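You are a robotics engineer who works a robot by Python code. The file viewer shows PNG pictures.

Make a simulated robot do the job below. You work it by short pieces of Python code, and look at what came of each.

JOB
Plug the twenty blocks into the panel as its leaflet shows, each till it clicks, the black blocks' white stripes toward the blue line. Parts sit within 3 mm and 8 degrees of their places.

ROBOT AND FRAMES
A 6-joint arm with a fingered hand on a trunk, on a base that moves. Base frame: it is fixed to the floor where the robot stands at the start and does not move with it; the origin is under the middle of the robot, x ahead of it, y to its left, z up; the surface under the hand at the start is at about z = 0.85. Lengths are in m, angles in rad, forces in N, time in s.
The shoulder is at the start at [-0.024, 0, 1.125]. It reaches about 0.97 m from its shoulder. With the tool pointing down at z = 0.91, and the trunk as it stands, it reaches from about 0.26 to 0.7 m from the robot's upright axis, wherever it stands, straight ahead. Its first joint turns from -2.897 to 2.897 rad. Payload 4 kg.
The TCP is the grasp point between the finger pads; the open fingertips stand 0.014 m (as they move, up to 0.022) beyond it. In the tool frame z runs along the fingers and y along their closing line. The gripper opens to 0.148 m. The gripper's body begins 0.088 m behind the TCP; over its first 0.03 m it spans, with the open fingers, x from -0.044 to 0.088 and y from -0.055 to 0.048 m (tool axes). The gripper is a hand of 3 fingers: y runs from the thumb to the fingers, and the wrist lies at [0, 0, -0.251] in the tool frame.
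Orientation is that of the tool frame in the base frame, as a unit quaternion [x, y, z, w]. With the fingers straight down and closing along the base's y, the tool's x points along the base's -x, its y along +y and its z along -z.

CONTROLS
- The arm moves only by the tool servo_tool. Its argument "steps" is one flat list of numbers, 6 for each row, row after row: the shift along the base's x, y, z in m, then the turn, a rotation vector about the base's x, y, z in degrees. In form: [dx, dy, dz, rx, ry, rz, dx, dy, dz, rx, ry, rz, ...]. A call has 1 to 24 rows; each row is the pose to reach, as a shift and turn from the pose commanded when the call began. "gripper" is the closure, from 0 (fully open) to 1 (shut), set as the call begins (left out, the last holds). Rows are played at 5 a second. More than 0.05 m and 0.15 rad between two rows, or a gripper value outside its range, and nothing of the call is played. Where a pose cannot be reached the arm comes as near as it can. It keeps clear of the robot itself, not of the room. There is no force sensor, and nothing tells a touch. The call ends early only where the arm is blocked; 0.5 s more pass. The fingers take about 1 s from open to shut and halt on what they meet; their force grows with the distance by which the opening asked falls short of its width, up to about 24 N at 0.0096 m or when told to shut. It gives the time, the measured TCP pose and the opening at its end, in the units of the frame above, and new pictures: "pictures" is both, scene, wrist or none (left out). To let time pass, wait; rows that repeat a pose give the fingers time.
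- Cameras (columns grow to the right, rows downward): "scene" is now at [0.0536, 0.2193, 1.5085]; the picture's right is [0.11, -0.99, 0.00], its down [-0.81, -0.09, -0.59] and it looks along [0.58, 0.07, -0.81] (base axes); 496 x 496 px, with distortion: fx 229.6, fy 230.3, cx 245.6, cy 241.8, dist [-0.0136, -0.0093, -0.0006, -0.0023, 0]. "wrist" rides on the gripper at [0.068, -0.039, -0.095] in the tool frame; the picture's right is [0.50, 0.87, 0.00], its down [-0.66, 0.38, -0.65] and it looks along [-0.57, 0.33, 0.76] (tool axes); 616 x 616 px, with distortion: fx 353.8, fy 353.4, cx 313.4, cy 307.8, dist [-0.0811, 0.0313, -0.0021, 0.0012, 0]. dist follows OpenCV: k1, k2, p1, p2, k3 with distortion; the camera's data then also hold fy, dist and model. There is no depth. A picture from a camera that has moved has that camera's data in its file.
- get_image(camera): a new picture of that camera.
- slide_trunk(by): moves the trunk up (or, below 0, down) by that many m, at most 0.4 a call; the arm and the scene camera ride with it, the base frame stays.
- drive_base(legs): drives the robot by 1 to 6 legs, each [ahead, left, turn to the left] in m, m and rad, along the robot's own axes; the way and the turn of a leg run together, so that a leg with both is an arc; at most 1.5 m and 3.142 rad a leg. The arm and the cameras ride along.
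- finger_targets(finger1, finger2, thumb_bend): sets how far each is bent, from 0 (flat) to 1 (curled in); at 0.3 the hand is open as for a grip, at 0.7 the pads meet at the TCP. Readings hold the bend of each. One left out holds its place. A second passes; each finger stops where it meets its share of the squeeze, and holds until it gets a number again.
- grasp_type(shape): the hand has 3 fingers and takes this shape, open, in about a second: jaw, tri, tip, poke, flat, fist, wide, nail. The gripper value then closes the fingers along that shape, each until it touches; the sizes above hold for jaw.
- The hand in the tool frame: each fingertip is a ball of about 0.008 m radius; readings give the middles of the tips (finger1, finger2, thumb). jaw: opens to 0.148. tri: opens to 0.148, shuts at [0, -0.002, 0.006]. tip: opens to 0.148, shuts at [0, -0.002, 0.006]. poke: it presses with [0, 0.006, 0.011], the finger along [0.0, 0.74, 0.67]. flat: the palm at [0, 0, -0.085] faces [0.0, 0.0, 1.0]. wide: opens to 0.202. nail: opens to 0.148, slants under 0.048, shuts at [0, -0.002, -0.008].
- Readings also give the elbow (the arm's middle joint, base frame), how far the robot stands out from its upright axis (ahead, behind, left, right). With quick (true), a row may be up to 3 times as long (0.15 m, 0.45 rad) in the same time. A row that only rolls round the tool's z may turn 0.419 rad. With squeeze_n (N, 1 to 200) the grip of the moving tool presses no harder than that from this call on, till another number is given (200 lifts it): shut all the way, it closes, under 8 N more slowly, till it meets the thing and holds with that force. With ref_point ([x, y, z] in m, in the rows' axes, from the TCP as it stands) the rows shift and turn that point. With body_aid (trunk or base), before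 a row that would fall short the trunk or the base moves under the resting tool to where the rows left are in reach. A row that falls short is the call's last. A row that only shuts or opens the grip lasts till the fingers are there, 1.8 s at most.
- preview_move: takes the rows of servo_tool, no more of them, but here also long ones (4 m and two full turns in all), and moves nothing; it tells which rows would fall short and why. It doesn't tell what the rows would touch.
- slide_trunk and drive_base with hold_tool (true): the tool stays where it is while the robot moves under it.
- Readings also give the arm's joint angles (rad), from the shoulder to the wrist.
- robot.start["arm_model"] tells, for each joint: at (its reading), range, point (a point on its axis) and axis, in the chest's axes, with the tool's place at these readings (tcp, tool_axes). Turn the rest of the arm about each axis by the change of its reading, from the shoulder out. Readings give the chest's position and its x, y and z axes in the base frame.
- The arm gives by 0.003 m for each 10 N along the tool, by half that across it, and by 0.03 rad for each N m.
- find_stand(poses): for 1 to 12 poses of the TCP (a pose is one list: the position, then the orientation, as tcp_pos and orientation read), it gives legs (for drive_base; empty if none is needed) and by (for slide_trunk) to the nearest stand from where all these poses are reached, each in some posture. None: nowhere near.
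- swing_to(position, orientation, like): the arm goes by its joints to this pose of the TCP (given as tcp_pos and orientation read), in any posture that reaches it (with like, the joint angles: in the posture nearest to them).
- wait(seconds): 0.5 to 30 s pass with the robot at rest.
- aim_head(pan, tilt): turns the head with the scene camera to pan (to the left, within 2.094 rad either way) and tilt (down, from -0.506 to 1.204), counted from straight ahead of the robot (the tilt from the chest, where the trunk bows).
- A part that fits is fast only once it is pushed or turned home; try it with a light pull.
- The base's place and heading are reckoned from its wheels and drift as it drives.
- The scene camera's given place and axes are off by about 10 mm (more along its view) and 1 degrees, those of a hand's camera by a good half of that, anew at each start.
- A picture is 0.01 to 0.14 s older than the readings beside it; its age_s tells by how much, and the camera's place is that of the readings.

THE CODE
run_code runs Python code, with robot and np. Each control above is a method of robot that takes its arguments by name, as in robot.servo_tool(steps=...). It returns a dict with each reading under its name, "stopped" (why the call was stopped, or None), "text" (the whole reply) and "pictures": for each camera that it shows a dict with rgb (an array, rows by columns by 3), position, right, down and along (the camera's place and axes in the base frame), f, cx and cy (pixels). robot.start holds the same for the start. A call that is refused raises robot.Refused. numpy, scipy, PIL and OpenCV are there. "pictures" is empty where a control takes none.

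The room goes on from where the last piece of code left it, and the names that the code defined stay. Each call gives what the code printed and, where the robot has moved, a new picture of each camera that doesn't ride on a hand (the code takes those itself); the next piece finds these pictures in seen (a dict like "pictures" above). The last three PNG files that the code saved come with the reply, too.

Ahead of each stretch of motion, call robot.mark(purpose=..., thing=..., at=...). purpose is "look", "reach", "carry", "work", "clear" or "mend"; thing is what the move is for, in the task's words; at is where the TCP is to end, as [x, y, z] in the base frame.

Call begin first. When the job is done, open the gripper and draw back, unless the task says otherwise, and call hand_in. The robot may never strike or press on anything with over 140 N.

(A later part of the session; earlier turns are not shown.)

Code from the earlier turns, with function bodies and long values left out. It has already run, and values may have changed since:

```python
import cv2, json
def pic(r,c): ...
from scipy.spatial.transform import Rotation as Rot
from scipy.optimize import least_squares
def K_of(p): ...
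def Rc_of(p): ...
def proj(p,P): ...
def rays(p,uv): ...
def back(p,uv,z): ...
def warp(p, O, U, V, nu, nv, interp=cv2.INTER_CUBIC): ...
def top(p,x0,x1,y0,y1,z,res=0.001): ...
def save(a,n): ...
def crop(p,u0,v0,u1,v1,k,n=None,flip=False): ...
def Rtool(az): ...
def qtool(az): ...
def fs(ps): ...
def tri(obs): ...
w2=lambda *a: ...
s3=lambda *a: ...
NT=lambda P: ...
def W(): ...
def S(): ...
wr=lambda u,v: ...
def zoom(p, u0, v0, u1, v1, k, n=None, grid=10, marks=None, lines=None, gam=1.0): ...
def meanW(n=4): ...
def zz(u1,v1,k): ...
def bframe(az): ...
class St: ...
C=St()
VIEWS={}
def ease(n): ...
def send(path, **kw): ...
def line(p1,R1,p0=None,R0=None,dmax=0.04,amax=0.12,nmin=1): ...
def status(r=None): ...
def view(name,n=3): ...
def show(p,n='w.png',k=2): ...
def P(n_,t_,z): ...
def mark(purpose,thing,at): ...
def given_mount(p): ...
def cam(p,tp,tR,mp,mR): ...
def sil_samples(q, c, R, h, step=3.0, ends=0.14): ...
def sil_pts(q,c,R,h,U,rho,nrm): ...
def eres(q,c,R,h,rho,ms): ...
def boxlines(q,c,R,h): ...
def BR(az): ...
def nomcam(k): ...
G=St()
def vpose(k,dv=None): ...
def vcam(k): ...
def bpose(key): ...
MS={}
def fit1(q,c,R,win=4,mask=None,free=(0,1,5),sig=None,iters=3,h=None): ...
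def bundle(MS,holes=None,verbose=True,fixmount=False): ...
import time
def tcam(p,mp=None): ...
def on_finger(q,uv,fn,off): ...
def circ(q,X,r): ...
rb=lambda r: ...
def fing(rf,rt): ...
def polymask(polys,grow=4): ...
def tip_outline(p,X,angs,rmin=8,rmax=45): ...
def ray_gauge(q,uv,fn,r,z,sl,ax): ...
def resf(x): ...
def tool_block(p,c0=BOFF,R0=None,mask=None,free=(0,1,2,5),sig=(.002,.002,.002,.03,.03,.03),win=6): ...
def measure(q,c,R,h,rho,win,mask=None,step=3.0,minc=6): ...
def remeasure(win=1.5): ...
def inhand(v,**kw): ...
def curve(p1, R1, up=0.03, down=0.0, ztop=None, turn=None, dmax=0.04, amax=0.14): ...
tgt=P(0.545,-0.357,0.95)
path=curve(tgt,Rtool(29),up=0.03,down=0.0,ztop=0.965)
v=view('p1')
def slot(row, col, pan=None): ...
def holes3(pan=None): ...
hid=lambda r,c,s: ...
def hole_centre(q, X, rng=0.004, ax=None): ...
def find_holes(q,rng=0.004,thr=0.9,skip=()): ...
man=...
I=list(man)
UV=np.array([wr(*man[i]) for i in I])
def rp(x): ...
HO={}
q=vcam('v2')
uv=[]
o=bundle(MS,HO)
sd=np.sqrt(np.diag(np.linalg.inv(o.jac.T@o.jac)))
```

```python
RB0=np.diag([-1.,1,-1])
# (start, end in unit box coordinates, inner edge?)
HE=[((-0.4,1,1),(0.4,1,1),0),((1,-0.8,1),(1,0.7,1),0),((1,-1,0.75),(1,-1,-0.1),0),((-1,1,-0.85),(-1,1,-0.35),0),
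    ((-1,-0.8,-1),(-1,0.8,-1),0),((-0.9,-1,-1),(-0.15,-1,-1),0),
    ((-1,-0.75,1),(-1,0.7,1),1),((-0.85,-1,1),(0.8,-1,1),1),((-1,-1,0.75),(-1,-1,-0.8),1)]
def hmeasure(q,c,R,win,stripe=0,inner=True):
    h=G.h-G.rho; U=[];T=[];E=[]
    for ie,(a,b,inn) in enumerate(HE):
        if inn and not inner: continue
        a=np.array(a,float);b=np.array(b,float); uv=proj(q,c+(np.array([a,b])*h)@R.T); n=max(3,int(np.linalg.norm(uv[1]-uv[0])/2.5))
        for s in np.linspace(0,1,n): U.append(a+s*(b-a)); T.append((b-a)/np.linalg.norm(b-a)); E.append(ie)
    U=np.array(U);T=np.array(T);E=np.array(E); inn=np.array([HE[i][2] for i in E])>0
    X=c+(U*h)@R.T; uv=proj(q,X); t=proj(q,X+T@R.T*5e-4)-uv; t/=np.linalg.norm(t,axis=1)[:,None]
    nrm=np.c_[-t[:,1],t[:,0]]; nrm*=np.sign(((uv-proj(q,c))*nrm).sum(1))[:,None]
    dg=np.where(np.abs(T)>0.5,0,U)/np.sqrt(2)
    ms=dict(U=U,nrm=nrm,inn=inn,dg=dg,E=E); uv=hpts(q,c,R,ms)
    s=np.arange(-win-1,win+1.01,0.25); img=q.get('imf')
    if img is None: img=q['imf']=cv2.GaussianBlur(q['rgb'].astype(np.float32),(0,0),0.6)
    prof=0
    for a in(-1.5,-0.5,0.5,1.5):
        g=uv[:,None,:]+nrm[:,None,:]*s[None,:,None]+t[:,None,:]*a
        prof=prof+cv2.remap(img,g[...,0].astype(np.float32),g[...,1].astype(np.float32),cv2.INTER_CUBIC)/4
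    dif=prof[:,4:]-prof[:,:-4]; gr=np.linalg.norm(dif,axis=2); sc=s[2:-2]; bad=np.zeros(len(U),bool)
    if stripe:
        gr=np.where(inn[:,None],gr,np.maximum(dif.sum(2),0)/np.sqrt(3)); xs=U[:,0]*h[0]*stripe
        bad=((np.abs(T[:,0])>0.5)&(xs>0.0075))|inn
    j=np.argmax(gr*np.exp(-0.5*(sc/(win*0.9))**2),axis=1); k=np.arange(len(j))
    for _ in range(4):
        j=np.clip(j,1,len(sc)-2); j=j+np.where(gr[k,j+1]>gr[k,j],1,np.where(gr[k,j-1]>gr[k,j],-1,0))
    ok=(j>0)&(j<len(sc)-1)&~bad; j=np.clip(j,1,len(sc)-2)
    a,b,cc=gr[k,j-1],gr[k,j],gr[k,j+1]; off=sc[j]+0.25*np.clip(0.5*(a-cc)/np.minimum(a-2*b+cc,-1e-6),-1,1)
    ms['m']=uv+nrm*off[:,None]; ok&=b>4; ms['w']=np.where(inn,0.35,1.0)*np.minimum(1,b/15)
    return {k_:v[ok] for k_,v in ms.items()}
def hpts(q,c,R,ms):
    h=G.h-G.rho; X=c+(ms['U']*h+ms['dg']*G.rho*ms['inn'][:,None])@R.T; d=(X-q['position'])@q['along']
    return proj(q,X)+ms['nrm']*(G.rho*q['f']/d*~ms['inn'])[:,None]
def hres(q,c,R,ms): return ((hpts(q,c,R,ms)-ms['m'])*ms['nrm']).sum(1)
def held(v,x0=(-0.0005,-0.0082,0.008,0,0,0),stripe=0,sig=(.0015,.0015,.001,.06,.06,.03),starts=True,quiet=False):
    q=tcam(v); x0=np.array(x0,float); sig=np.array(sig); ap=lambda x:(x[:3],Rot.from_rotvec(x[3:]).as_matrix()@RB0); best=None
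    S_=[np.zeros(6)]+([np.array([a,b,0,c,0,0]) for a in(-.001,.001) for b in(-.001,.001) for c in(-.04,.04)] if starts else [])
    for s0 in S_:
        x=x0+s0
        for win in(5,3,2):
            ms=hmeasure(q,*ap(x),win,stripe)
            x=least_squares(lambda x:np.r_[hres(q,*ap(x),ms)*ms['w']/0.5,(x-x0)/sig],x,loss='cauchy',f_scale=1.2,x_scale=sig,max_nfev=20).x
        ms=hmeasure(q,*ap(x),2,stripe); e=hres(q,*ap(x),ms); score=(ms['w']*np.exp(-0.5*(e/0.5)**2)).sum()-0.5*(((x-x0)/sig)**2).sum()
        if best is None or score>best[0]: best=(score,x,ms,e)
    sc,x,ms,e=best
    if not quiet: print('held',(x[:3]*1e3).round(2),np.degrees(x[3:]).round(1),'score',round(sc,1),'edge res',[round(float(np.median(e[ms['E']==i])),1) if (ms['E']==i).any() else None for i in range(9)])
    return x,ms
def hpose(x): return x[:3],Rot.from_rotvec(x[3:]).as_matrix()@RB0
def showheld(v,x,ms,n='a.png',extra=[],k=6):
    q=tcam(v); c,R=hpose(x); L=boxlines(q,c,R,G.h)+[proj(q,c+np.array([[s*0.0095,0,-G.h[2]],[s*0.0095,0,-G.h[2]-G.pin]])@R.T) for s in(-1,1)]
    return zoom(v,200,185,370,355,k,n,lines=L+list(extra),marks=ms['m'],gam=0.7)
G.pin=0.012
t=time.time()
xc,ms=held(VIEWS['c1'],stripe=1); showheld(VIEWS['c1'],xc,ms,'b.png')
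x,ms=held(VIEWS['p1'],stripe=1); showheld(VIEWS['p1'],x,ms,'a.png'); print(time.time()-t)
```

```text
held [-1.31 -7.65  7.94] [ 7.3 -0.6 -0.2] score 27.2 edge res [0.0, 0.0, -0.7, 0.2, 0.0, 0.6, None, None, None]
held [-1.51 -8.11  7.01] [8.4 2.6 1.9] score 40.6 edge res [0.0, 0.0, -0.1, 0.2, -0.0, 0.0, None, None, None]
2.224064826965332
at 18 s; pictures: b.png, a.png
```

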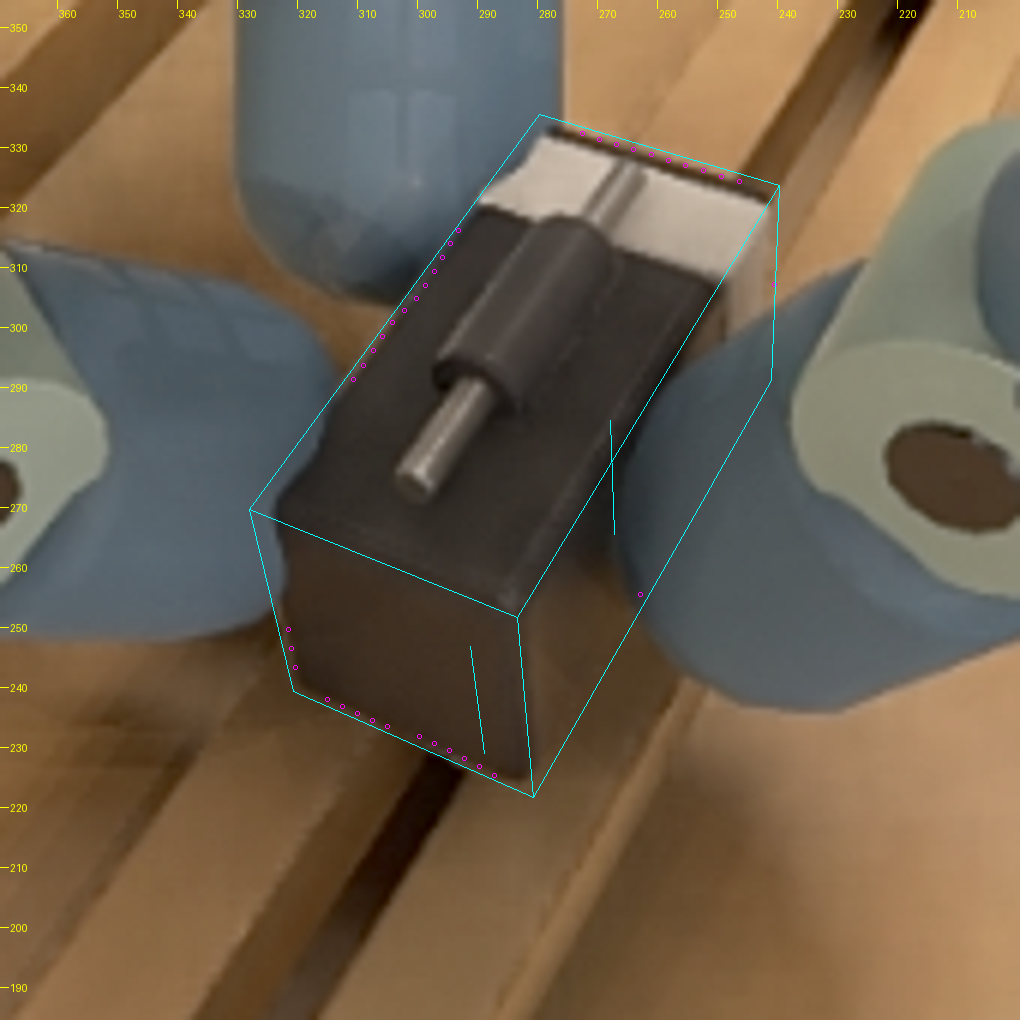

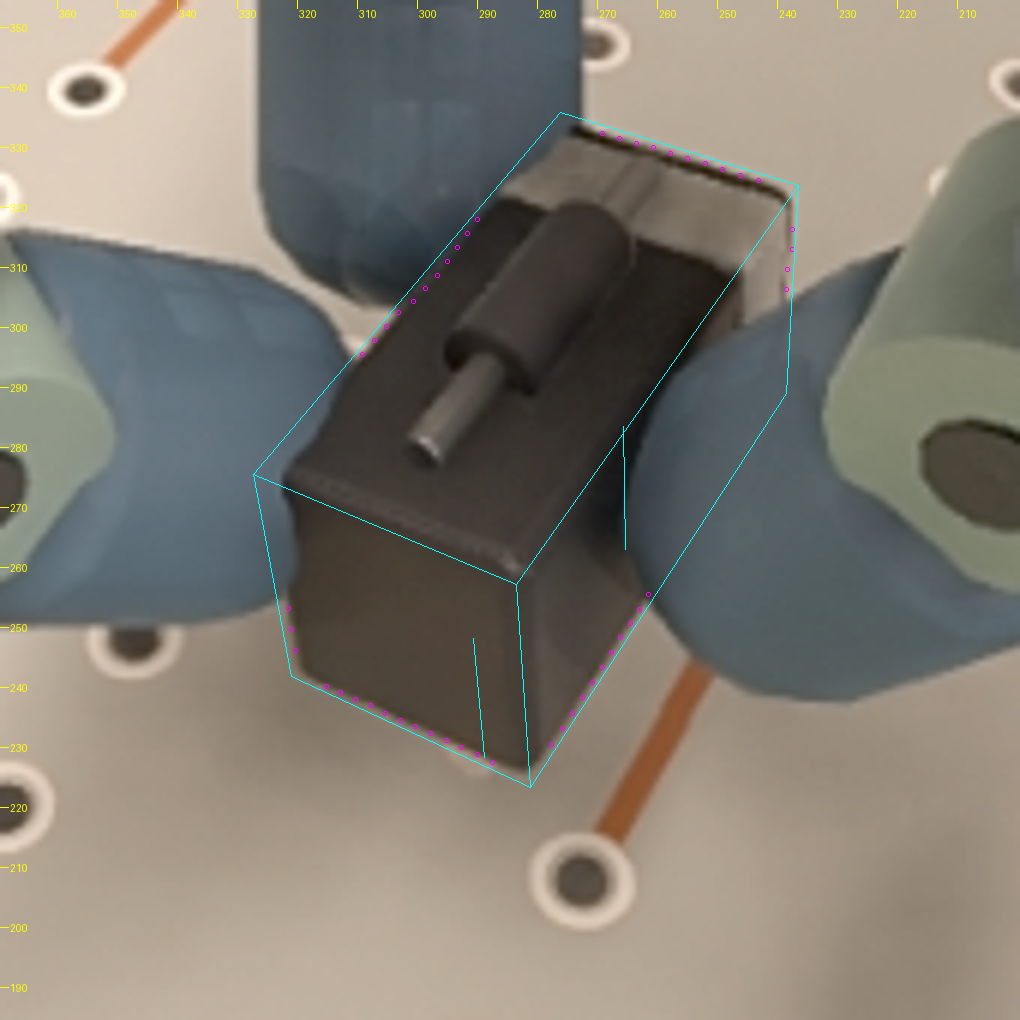

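```python
def tool_for(x,row,col,height,flip=False,pan=None):
    # tool pose that puts the held block upright over its place, its underside 'height' over the panel
    p=G.pan if pan is None else pan; c,Rb=hpose(x); B=BR(p[3]+(180 if flip else 0)); R=B@Rb.T
    return slot(row,col,p)+[0,0,height+G.h[2]]-R@c,R
def locate_panel(v,skip=(),rng=0.004,quiet=False):
    # the panel's pose as seen from the commanded tool pose (6 free numbers, the grid fixed)
    q=cam(v,*v['cmd'],G.mp,G.mR); idx,uv,ss=find_holes(q,rng,0.88,skip); H=holes3()[idx]; c0=v['cmd'][0]
    ap=lambda d,X:(X-c0)@Rot.from_rotvec(d[3:]).as_matrix().T+c0+d[:3]
    sig=np.array([.002]*3+[.006]*3)
    o=least_squares(lambda d:np.r_[((proj(q,ap(d,H))-uv)/0.2).ravel(),d/sig],np.zeros(6),x_scale=sig,loss='soft_l1')
    d=o.x; v['holes']=(idx,uv); v['pd']=d
    if not quiet: print('holes',len(idx),'shift mm',(d[:3]*1e3).round(2),'deg',np.degrees(d[3:]).round(2),'rms px',(np.std(o.fun[:-6])*0.2).round(2))
    return lambda X:ap(d,X),Rot.from_rotvec(d[3:]).as_matrix()
def rel(v,x,row,col,flip=False,skip=(),quiet=False):
    # held block against its place, in panel axes; and the tool pose for any height
    f,dR=locate_panel(v,skip,quiet=quiet); B=dR@BR(G.pan[3]+(180 if flip else 0)); s=f(slot(row,col)); c,Rb=hpose(x); tp,tR=v['cmd']
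    cw=tp+tR@c; Rw=tR@Rb; bot=B.T@(cw-Rw[:,2]*G.h[2]-s)
    pins=[B.T@(cw+Rw@np.array([k*G.pan[6]/2,0,-G.h[2]-G.pin])-s)-[k*G.pan[6]/2,0,0] for k in(-1,1)]
    ang=np.degrees(Rot.from_matrix(B.T@Rw).as_rotvec())
    print('underside',(bot*1e3).round(2),'pins',[(p*1e3).round(2).tolist() for p in pins],'lean',ang.round(1))
    R=B@Rb.T
    return (lambda hgt:(s+B[:,2]*(hgt+G.h[2])-R@c,R)),bot,pins,ang
xh=x.copy()
tp,tR=tool_for(xh,2,0,0.017); print(tp,np.degrees(Rot.from_matrix(tR@C.R.T).as_rotvec()))
mark('carry','black block',tool_for(xh,2,0,0)[0])
r=send(line(tp,tR,dmax=0.012,amax=0.05)); status()
v=view('p2'); x,ms=held(v,x0=xh,stripe=1,starts=False); T,bot,pins,ang=rel(v,x,2,0)
showheld(v,x,ms); show(v); crop(S(),360,215,450,290,12,'b.png');
```

```text
[0.63816937 0.07985756 0.91278417] [ 1.71370688 -8.63297127  1.19421739]
t 19.5 cmd [0.6382 0.0799 0.9128] meas-cmd mm [-0.2  0.1 -0.7] rot deg [-0.23  0.05 -0.29] w 0.0151 bend [0.68, 0.67, 0.62] tips [[10.2, 7.8, 4.5], [-10.5, 5.5, 5.7], [-0.3, -21.3, 5.2]] q [0.356, 0.485, 0.0, 1.873, 0.105, 0.506, -0.473] chest [0.0912, -0.0076, 1.1292]
held [-1.59 -8.05  7.05] [8.  2.9 2.2] score 45.3 edge res [-0.0, -0.0, -0.3, 0.3, -0.0, 0.1, None, None, None]
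holes 20 shift mm [1.01 2.15 0.84] deg [0.21 0.12 0.31] rms px 0.07
underside [ 1.48 -1.8  16.15] pins [[1.46, -1.63, 4.17], [1.46, -1.8, 4.13]] lean [ 0.4  0.1 -0.5]
at 20 s; pictures: scene, a.png, w.png, b.png
```

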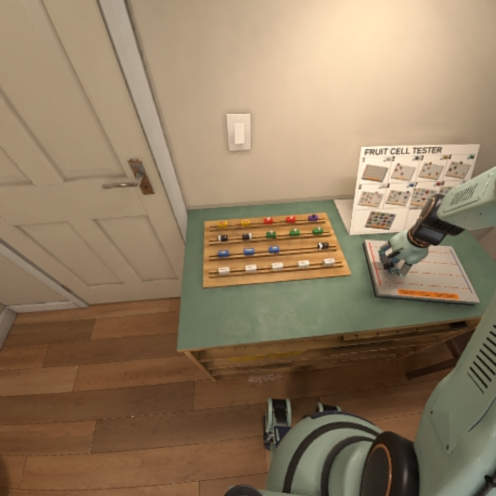

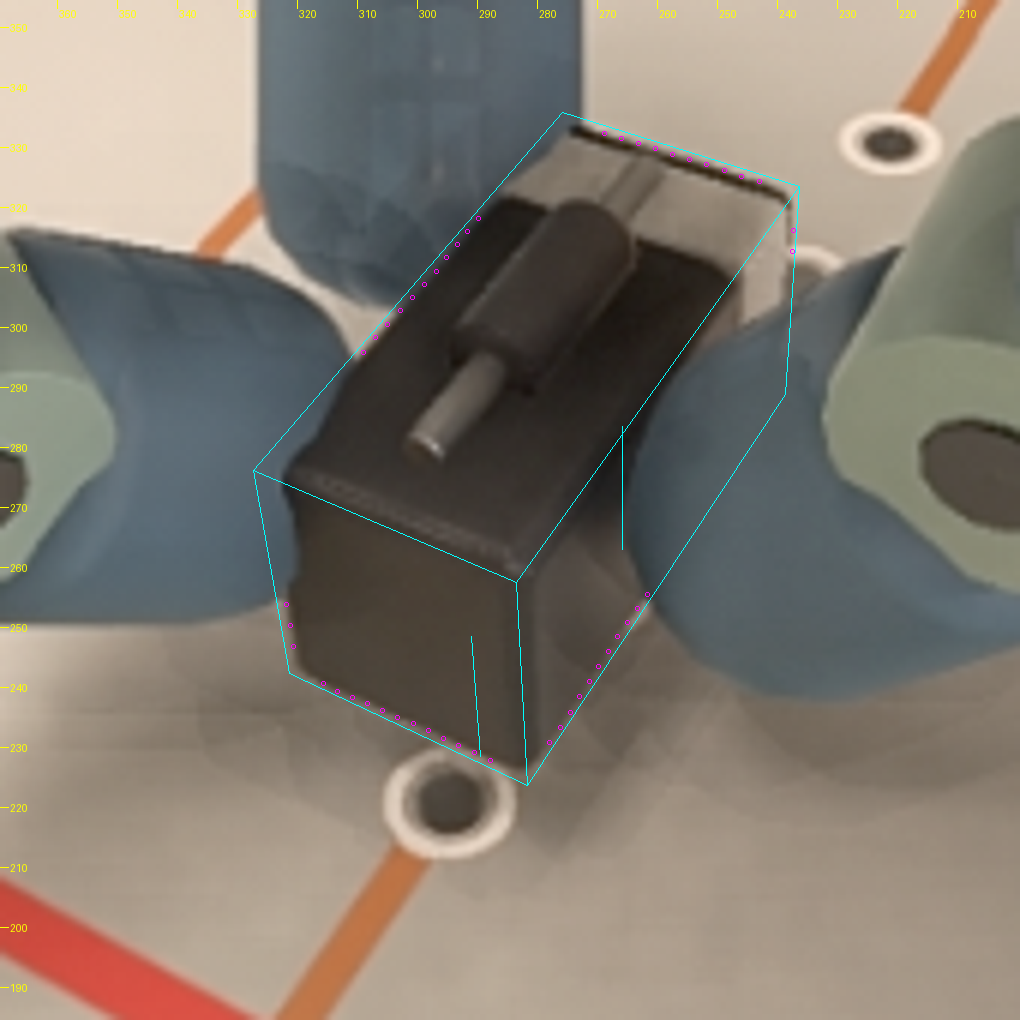

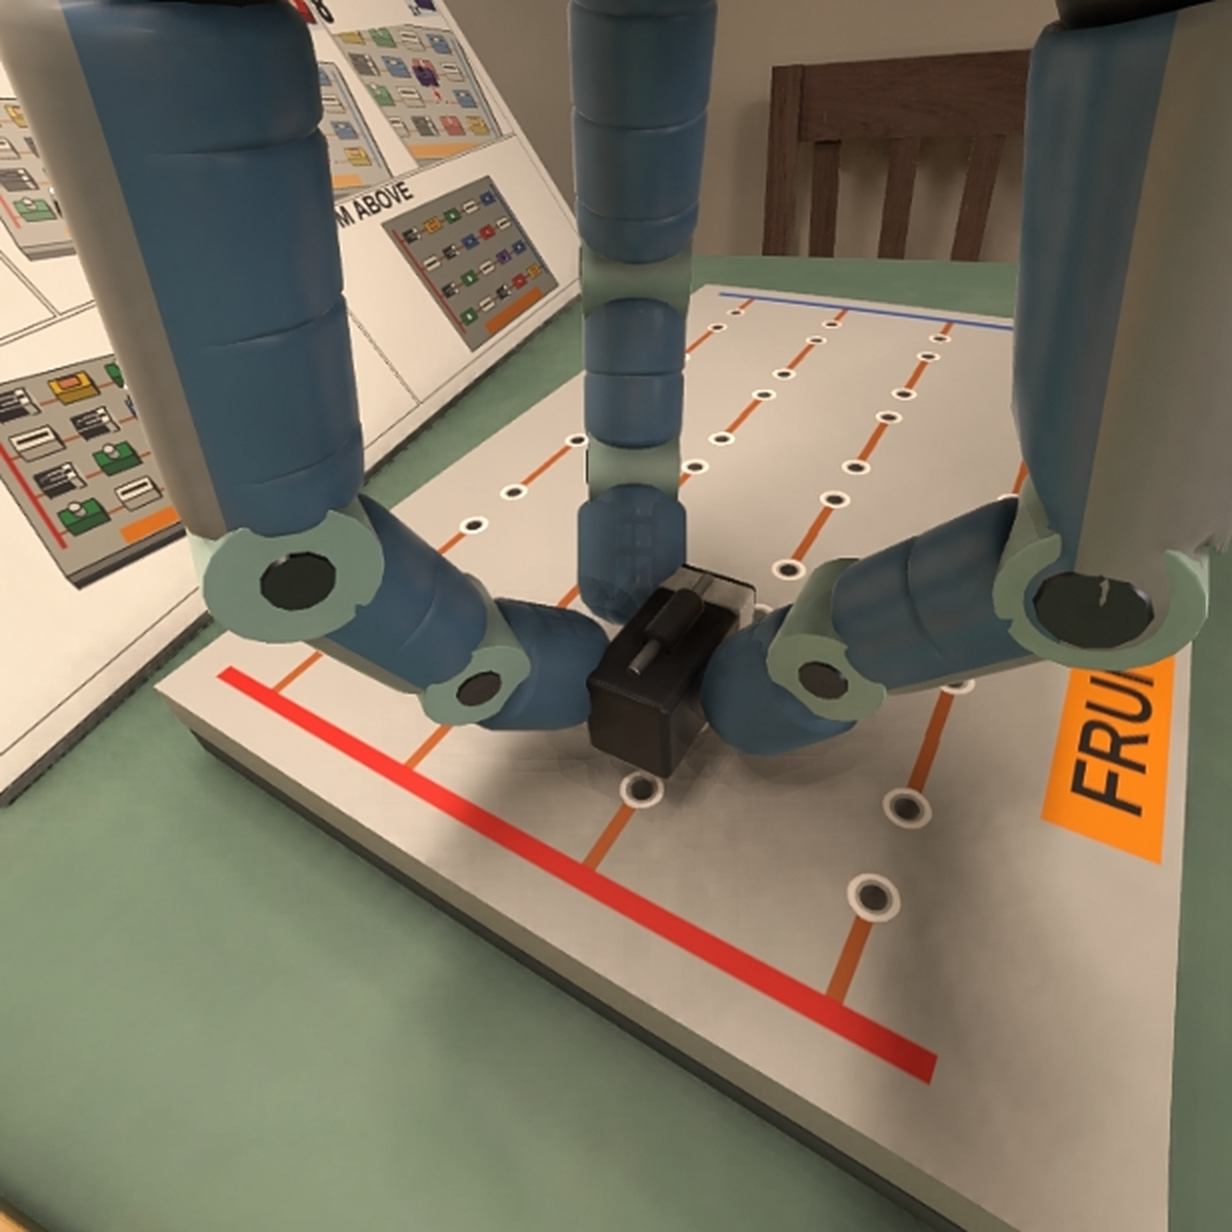

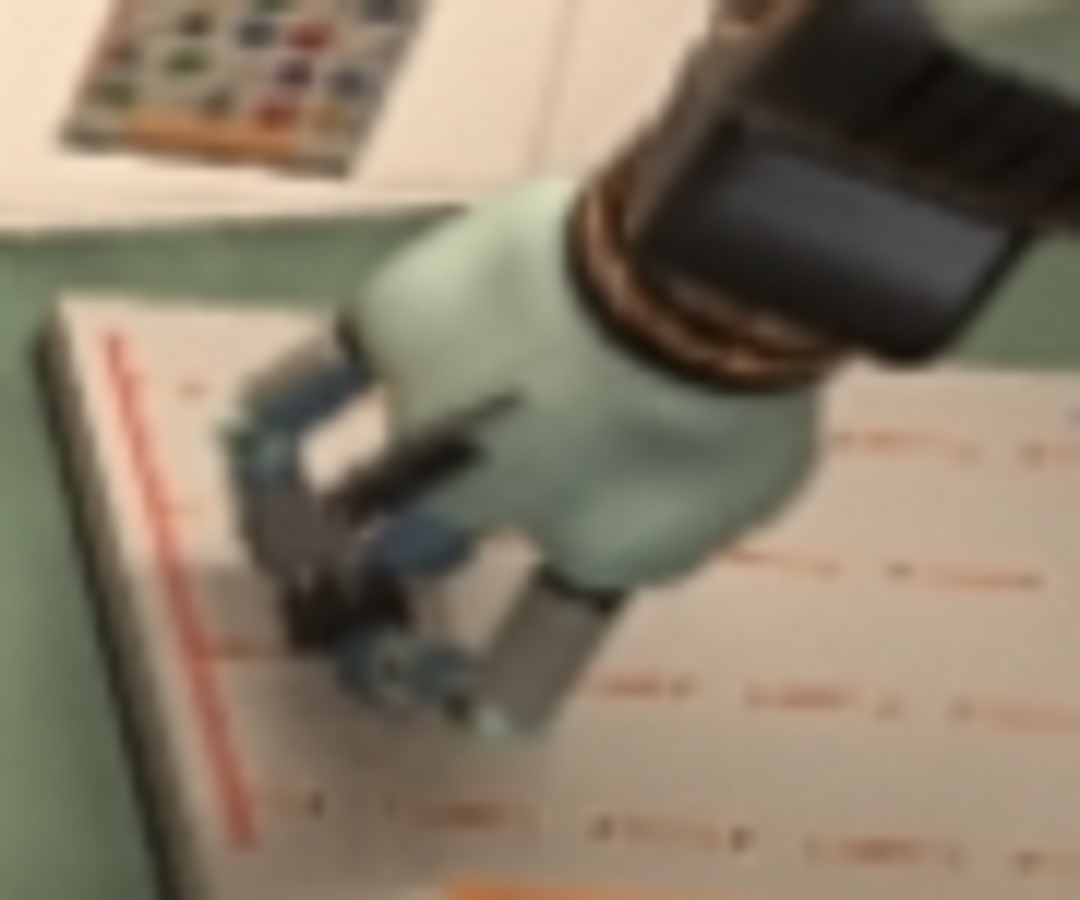

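```python
xh=x.copy(); r=send(line(*T(0.0138),nmin=2)); status()
v=view('p3'); x,ms=held(v,x0=xh,stripe=1,starts=False); T,bot,pins,ang=rel(v,x,2,0)
zoom(v,255,195,335,275,12,'a.png');
```

```text
t 20.2 cmd [0.6391 0.0821 0.9104] meas-cmd mm [-1.5  1.  -0.4] rot deg [ 0.03 -0.41 -0.13] w 0.0151 bend [0.68, 0.67, 0.62] tips [[10.2, 7.8, 4.5], [-10.5, 5.5, 5.7], [-0.3, -21.3, 5.2]] q [0.351, 0.492, 0.0, 1.869, 0.105, 0.504, -0.476] chest [0.0913, -0.0075, 1.1292]
held [-1.67 -8.03  7.16] [8.4 2.8 2.3] score 41.5 edge res [-0.0, -0.0, -0.1, 0.3, -0.0, 0.3, None, None, None]
holes 19 shift mm [1.31 1.61 0.62] deg [-0.03  0.36  0.33] rms px 0.05
underside [-0.57  0.07 13.87] pins [[-0.55, 0.09, 1.86], [-0.55, 0.04, 1.88]] lean [-0.  -0.1 -0.1]
at 20 s; pictures: scene, a.png
```

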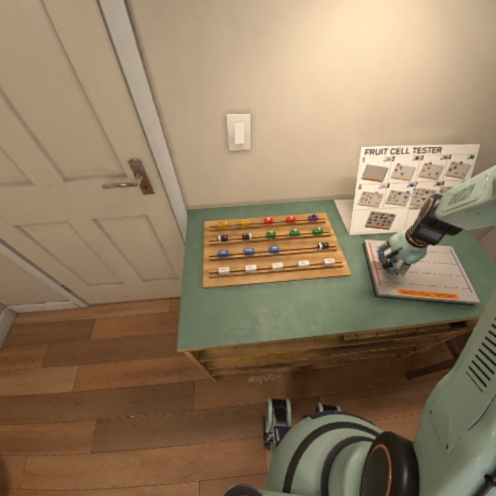

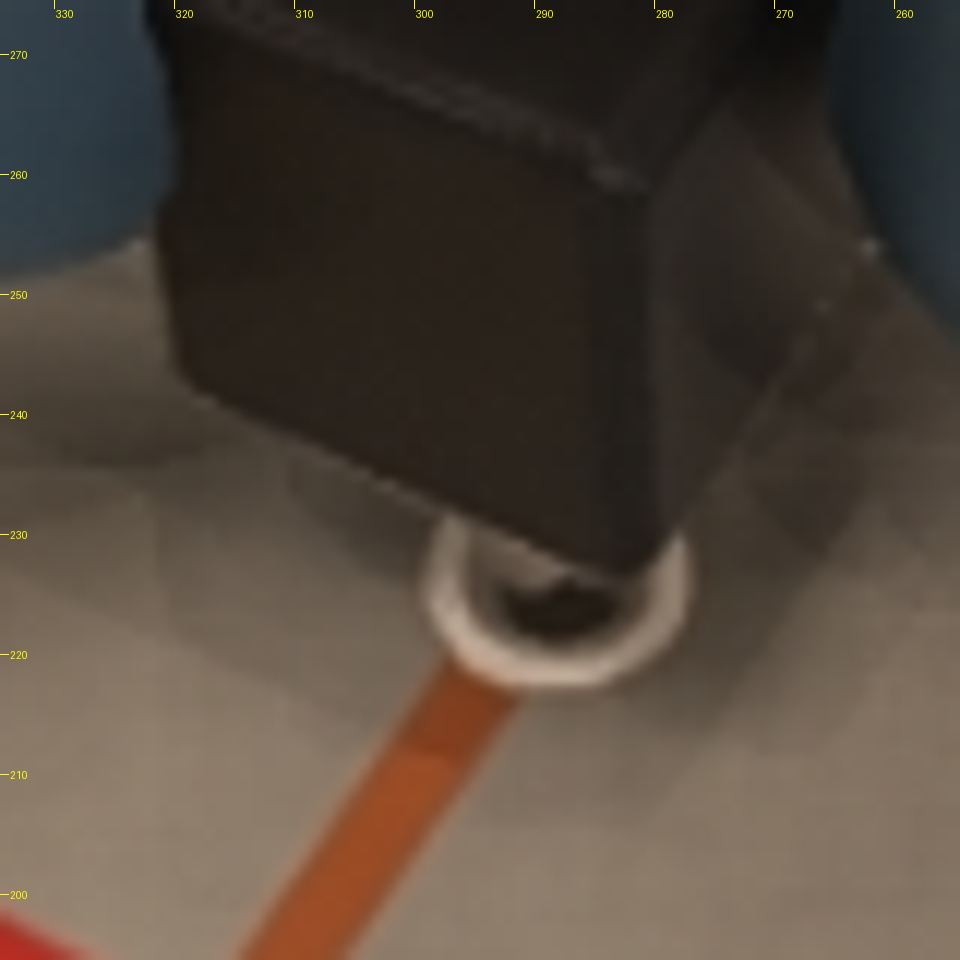

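```python
xh=x.copy(); mark('work','black block',T(0)[0])
r=send([T(0.012),T(0.009),T(0.006)]); status()
v=view('p4'); x,ms=held(v,x0=xh,stripe=1,starts=False); T4,bot,pins,ang=rel(v,x,2,0)
showheld(v,x,ms);
```

```text
t 21.0 cmd [0.6392 0.0816 0.9025] meas-cmd mm [-1.9  1.2  0.1] rot deg [-0.11 -0.26  0.14] w 0.0152 bend [0.68, 0.67, 0.62] tips [[10.2, 7.8, 4.5], [-10.5, 5.5, 5.7], [-0.3, -21.3, 5.2]] q [0.353, 0.508, 0.0, 1.869, 0.112, 0.489, -0.492] chest [0.0913, -0.0075, 1.1292]
held [-1.92 -7.98  7.62] [9.2 1.1 2.6] score 37.9 edge res [-0.0, 0.0, -1.7, 0.3, -0.1, 0.3, None, None, None]
holes 20 shift mm [1.11 1.74 0.66] deg [ 0.05  0.31 -0.01] rms px 0.05
underside [0.78 0.07 5.55] pins [[1.14, -0.09, -6.73], [1.13, -0.13, -6.16]] lean [-0.9 -1.7 -0.1]
at 21 s; pictures: scene, a.png
```

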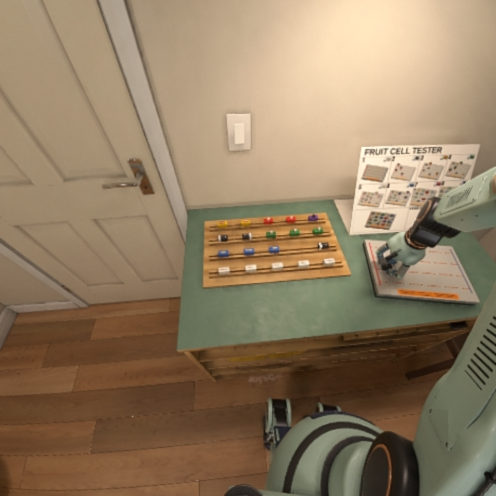

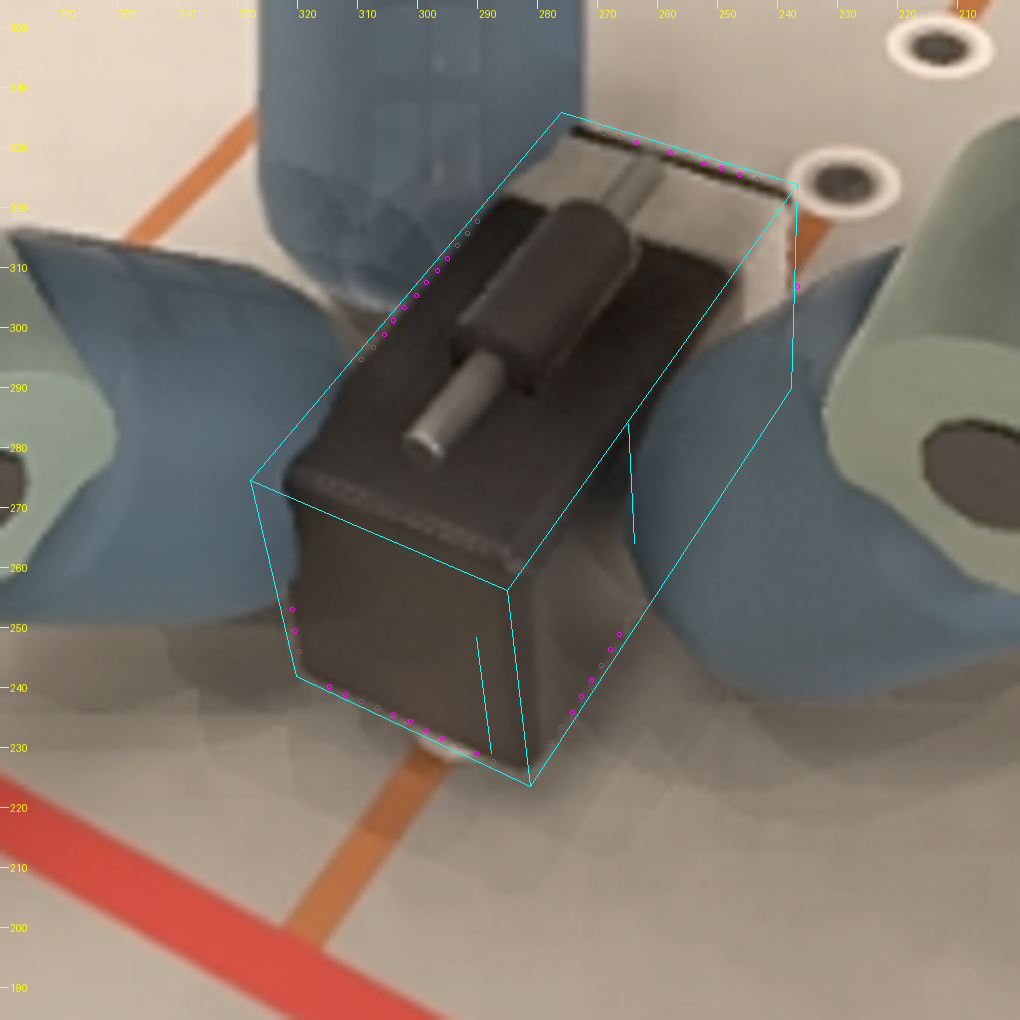

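```python
def slip(va,vb,x):
    # shift in px of the held block's top and end face between two pictures
    q=tcam(va); c,R=hpose(x); m=np.zeros((616,616),np.uint8)
    pl=proj(q,c+(np.array([[-1.1,0.6,1],[1.12,0.6,1],[1.12,-0.9,1],[-1.1,-0.9,1]])*G.h)@R.T); cv2.fillPoly(m,[pl.round().astype(np.int32)],1)
    def prep(v):
        g=np.log(v['rgb'].astype(np.float32).mean(2)+8); return cv2.GaussianBlur(g,(0,0),0.9)-cv2.GaussianBlur(g,(0,0),3)
    a,b=prep(va),prep(vb); ys,xs=np.nonzero(m); y0,y1,x0,x1=ys.min(),ys.max()+1,xs.min(),xs.max()+1; n=16
    sc=cv2.matchTemplate(b[y0-n:y1+n,x0-n:x1+n],a[y0:y1,x0:x1],cv2.TM_CCOEFF_NORMED,mask=m[y0:y1,x0:x1].astype(np.float32))
    j,i=np.unravel_index(np.argmax(sc),sc.shape); j=np.clip(j,1,2*n-1); i=np.clip(i,1,2*n-1); pk=lambda a,b,c:0.5*(a-c)/(a-2*b+c)
    d=np.array([i+pk(*sc[j,i-1:i+2])-n,j+pk(*sc[j-1:j+2,i])-n]); t=c+R[:,2]*G.h[2]
    J=np.c_[(proj(q,t+R[:,2]*1e-3)-proj(q,t))[0],(proj(q,t+R[:,1]*1e-3)-proj(q,t))[0]]
    s=np.linalg.solve(J,d); print('slip px',d.round(2),'-> up, across mm',s.round(2),'match',round(float(sc[j,i]),2)); return s*1e-3
slip(VIEWS['p3'],VIEWS['p4'],xh)
r=send([T(0.003),T(0.0),T(-0.0015),T(-0.003)]); status()
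v=view('p5'); s=slip(VIEWS['p3'],v,xh); _,bot,pins,ang=rel(v,xh,2,0); print('underside now',round((bot[2]+s[0])*1e3,2))
x,ms=held(v,x0=xh,stripe=1,starts=False); showheld(v,xh,ms);
```

```text
slip px [-0.07  0.18] -> up, across mm [ 0.09 -0.03] match 0.98
t 22.0 cmd [0.6392 0.0816 0.8935] meas-cmd mm [-0.5 -0.3  1.4] rot deg [-0.06 -0.41  0.14] w 0.0151 bend [0.68, 0.68, 0.61] tips [[10.2, 7.8, 4.5], [-10.5, 5.5, 5.7], [-0.3, -21.3, 5.2]] q [0.351, 0.522, 0.0, 1.869, 0.113, 0.475, -0.494] chest [0.0911, -0.0082, 1.1283]
slip px [0.13 2.22] -> up, across mm [1.01 0.01] match 0.89
holes 5 shift mm [ 1.11  1.55 -1.98] deg [0.08 0.31 0.01] rms px 0.05
underside [ 0.06  0.08 -0.38] pins [[0.07, 0.01, -12.4], [0.07, 0.11, -12.37]] lean [-0.1 -0.1  0.3]
underside now 0.63
held [-1.64 -7.96  6.45] [8.6 0.  2.6] score 43.1 edge res [-0.0, -0.0, -2.2, 0.6, -0.1, 0.1, None, None, None]
at 22 s; pictures: scene, a.png
```

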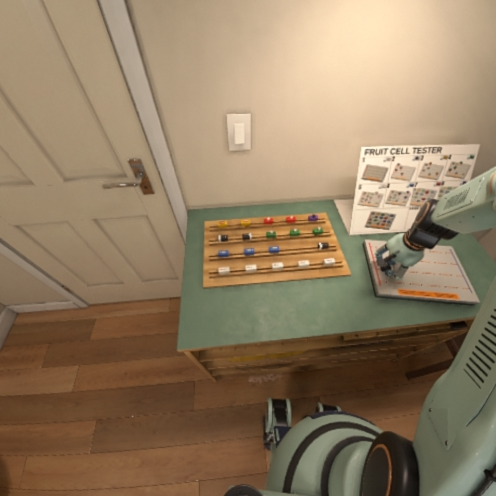

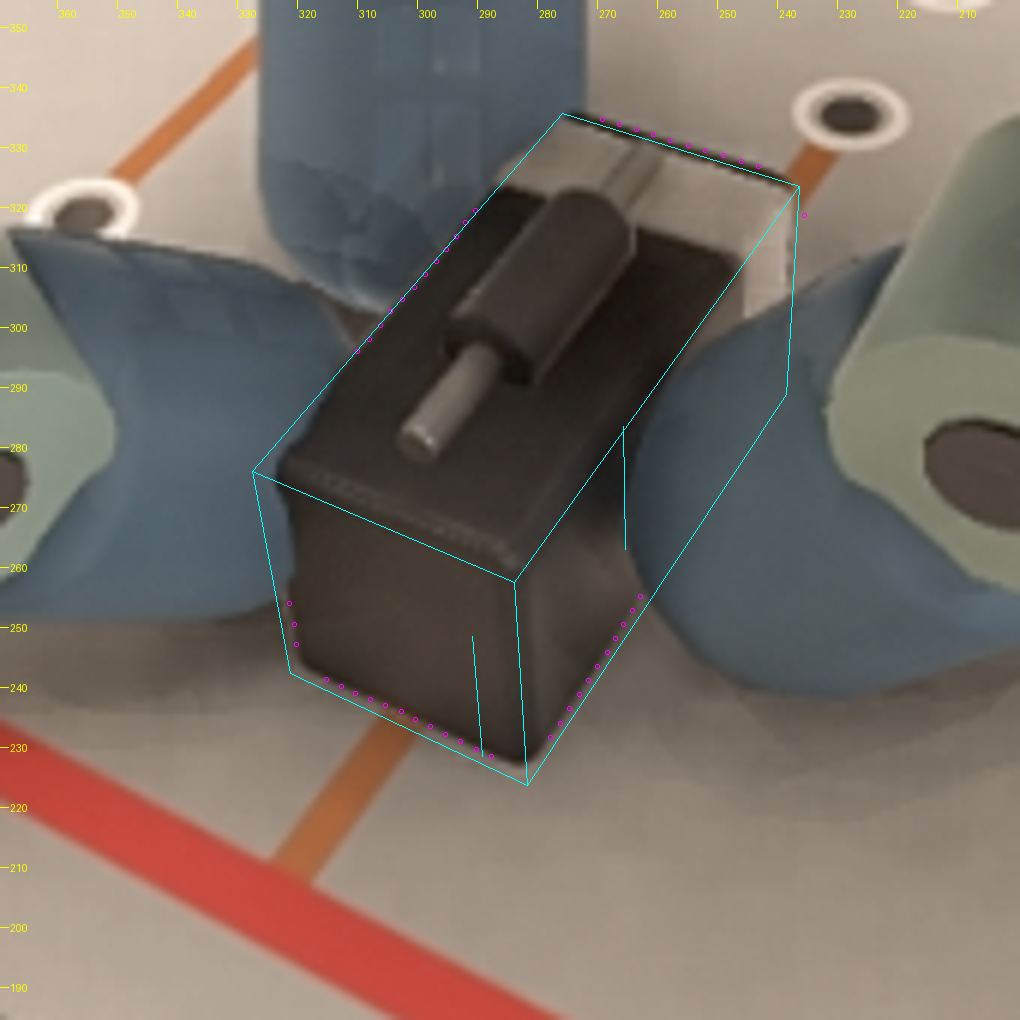

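```python
def locate_panel(v,skip=(),rng=0.004,quiet=False):
    c0=v['cmd'][0]; q0=cam(v,*v['cmd'],G.mp,G.mR); sig=np.array([.002,.002,.005]+[.006]*3); best=None
    ap=lambda d,X:(X-c0)@Rot.from_rotvec(d[3:]).as_matrix().T+c0+d[:3]
    def moved(d):
        Ri=Rot.from_rotvec(d[3:]).as_matrix().T; return cam(v,Ri@(-d[:3])+c0,Ri@v['cmd'][1],G.mp,G.mR)
    zm=np.clip(v['cmd'][0][2]-v['r']['tcp_pos'][2],-0.01,0.002)
    d=np.array([0,0,zm*0.8,0,0,0])
    for rg in(rng,0.003):
        idx,uv,ss=find_holes(moved(d),rg,0.88,skip); H=holes3()[idx]
        if len(idx)<2: print('too few holes'); break
        o=least_squares(lambda d:np.r_[((proj(q0,ap(d,H))-uv)/0.2).ravel(),d/sig],d,x_scale=sig,loss='soft_l1'); d=o.x
    v['holes']=(idx,uv); v['pd']=d
    if not quiet and len(idx)>1: print('holes',len(idx),'shift mm',(d[:3]*1e3).round(2),'deg',np.degrees(d[3:]).round(2),'rms px',(np.std(o.fun[:-6])*0.2).round(2))
    return lambda X:ap(d,X),Rot.from_rotvec(d[3:]).as_matrix()
def depth(v,vref,xh,row,col,flip=False,skip=()):
    s=slip(vref,v,xh); _,bot,pins,ang=rel(v,xh,row,col,flip,skip); print('  => underside now',round((bot[2]+s[0])*1e3,2)); return bot[2]+s[0]
depth(VIEWS['p5'],VIEWS['p3'],xh,2,0)
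r=send([T(-0.0045),T(-0.006)]); status()
v=view('p6'); depth(v,VIEWS['p3'],xh,2,0); showheld(v,xh,ms);
```

```text
slip px [0.13 2.22] -> up, across mm [1.01 0.01] match 0.89
holes 20 shift mm [ 1.09  1.64 -1.85] deg [ 0.08  0.39 -0.03] rms px 0.05
underside [ 0.17  0.08 -0.52] pins [[0.19, 0.02, -12.54], [0.19, 0.14, -12.5]] lean [-0.  -0.1  0.4]
  => underside now 0.49
t 22.9 cmd [0.6391 0.0816 0.8905] meas-cmd mm [-1.7 -0.4  5.6] rot deg [-0.27 -0.31  0.23] w 0.0162 bend [0.66, 0.67, 0.63] tips [[12.3, 8.8, 7.4], [-12.2, 8.0, 5.7], [-0.1, -19.8, 5.9]] q [0.349, 0.524, 0.0, 1.868, 0.108, 0.478, -0.489] chest [0.0907, -0.0092, 1.1296]
slip px [2.83 5.01] -> up, across mm [1.85 1.  ] match 0.91
holes 19 shift mm [ 2.05  1.96 -4.13] deg [ 0.18  0.24 -0.03] rms px 0.06
underside [-0.02 -0.99 -1.22] pins [[0.01, -1.09, -13.24], [0.01, -0.97, -13.2]] lean [-0.2 -0.1  0.4]
  => underside now 0.63
at 23 s; pictures: scene, a.png
```

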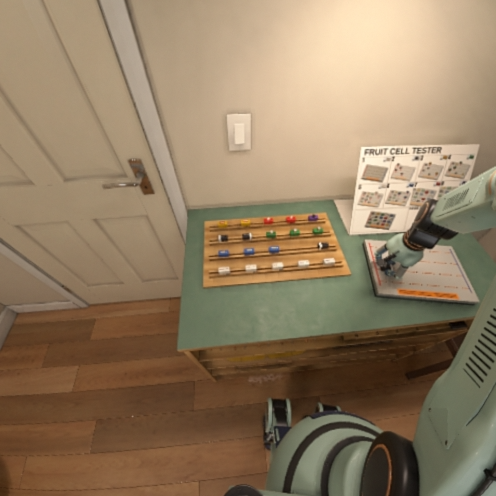

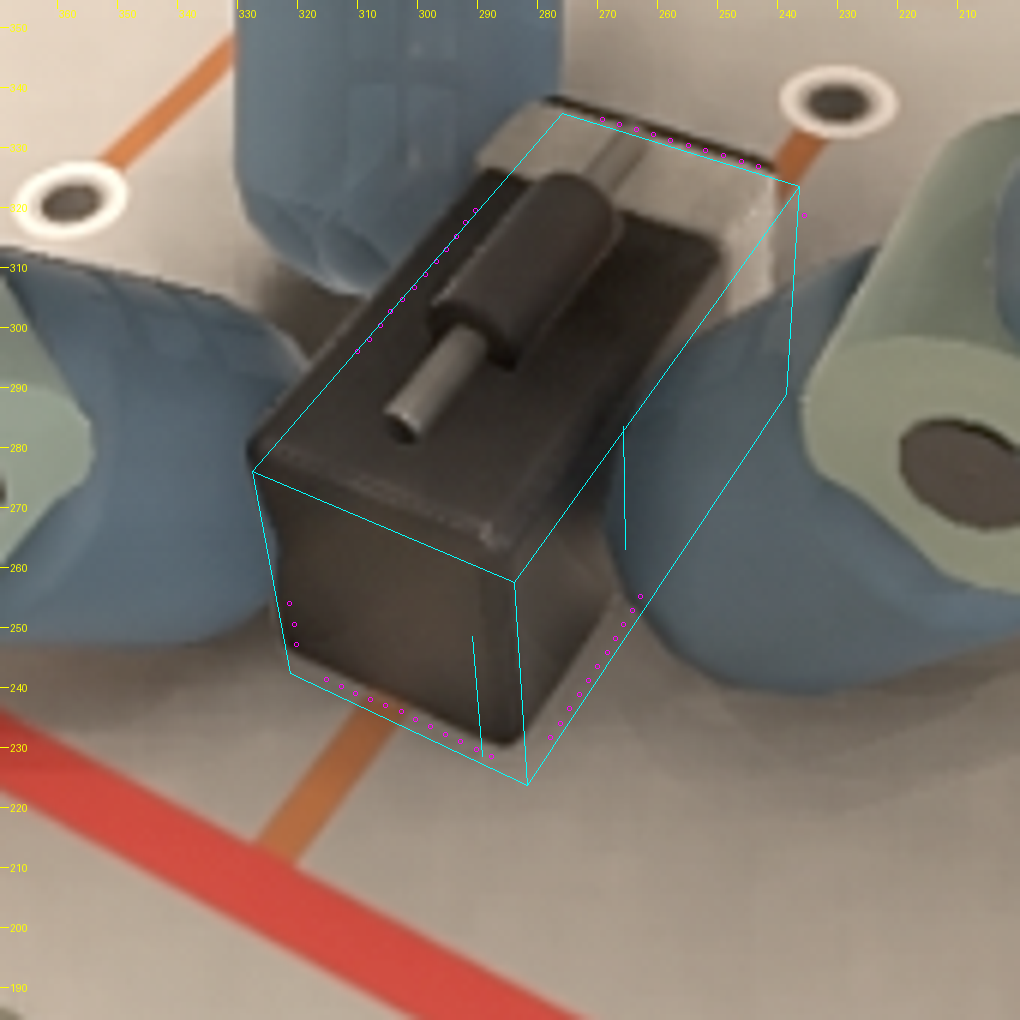

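```python
r=send([T(-0.002),T(0.0015)]); status()
v=view('p7'); depth(v,VIEWS['p3'],xh,2,0); showheld(v,xh,ms);
```

```text
t 23.8 cmd [0.6392 0.0816 0.898 ] meas-cmd mm [0.1 1.7 0.1] rot deg [-0.2  -0.2   0.13] w 0.0174 bend [0.68, 0.67, 0.61] tips [[10.1, 8.4, 6.3], [-9.6, 7.1, 7.4], [-0.1, -22.8, 6.2]] q [0.349, 0.518, 0.0, 1.869, 0.11, 0.48, -0.489] chest [0.0915, -0.0087, 1.1294]
slip px [-0.77 -0.44] -> up, across mm [-0.07 -0.29] match 0.89
holes 20 shift mm [1.27 1.16 1.15] deg [ 0.15  0.25 -0.  ] rms px 0.04
underside [-0.32  0.14  1.  ] pins [[-0.3, 0.05, -11.02], [-0.3, 0.16, -10.99]] lean [-0.2 -0.1  0.3]
  => underside now 0.92
at 24 s; pictures: scene, a.png
```

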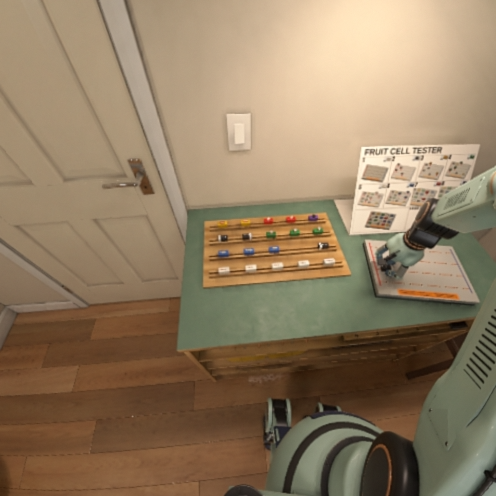

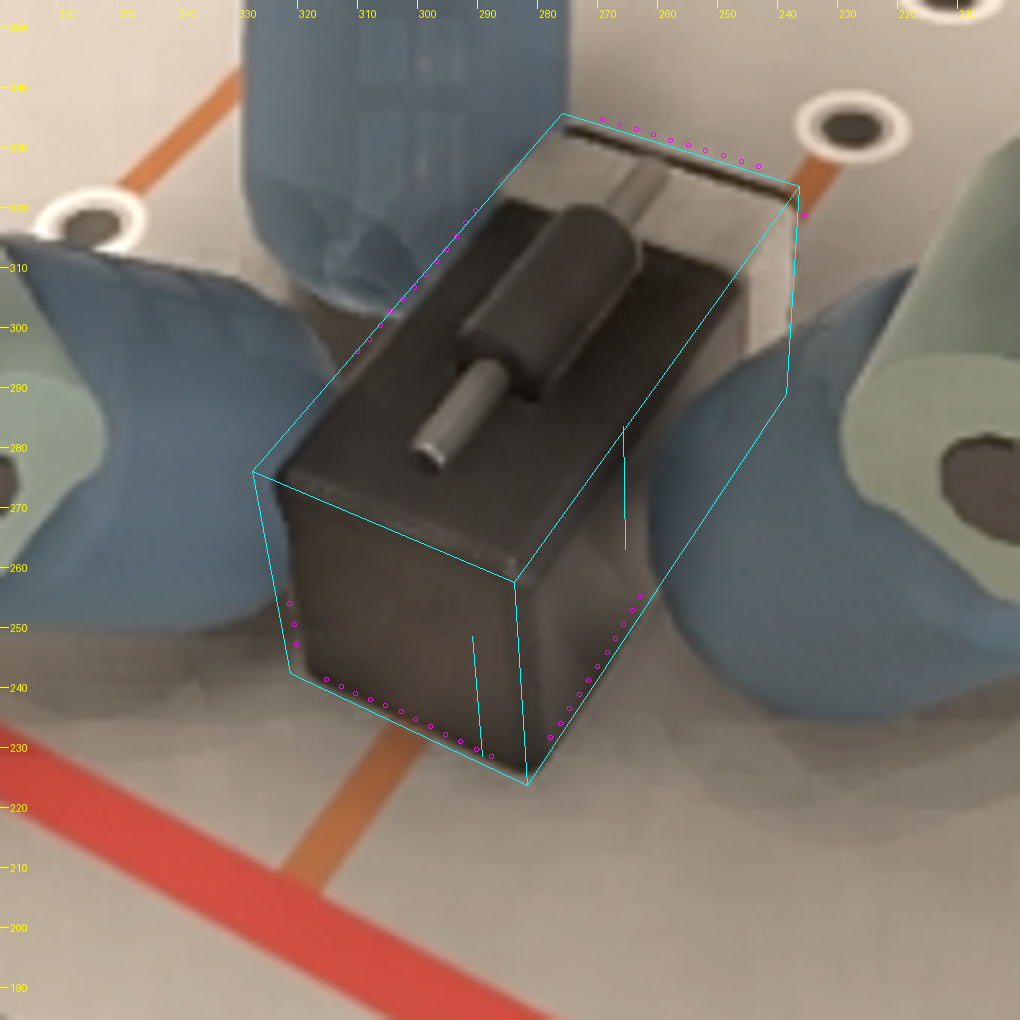

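```python
r=send([T(0.004)]); status()
v=view('p8'); depth(v,VIEWS['p3'],xh,2,0); showheld(v,xh,ms);
```

```text
t 24.5 cmd [0.6392 0.0816 0.9005] meas-cmd mm [-0.8 -0.5  2. ] rot deg [-0.16 -0.36  0.14] w 0.0174 bend [0.64, 0.66, 0.65] tips [[15.9, 6.7, 7.8], [-13.2, 6.4, 5.8], [0.3, -21.7, 9.0]] q [0.351, 0.51, 0.0, 1.869, 0.11, 0.489, -0.489] chest [0.0887, -0.0076, 1.1292]
slip px [  0.53 -10.82] -> up, across mm [-5.11  0.41] match 0.86
holes 20 shift mm [ 1.59  1.88 -1.09] deg [0.07 0.3  0.06] rms px 0.06
underside [ 0.13 -0.46  5.73] pins [[0.14, -0.52, -6.28], [0.14, -0.43, -6.26]] lean [-0.1 -0.1  0.3]
  => underside now 0.61
at 24 s; pictures: scene, a.png
```

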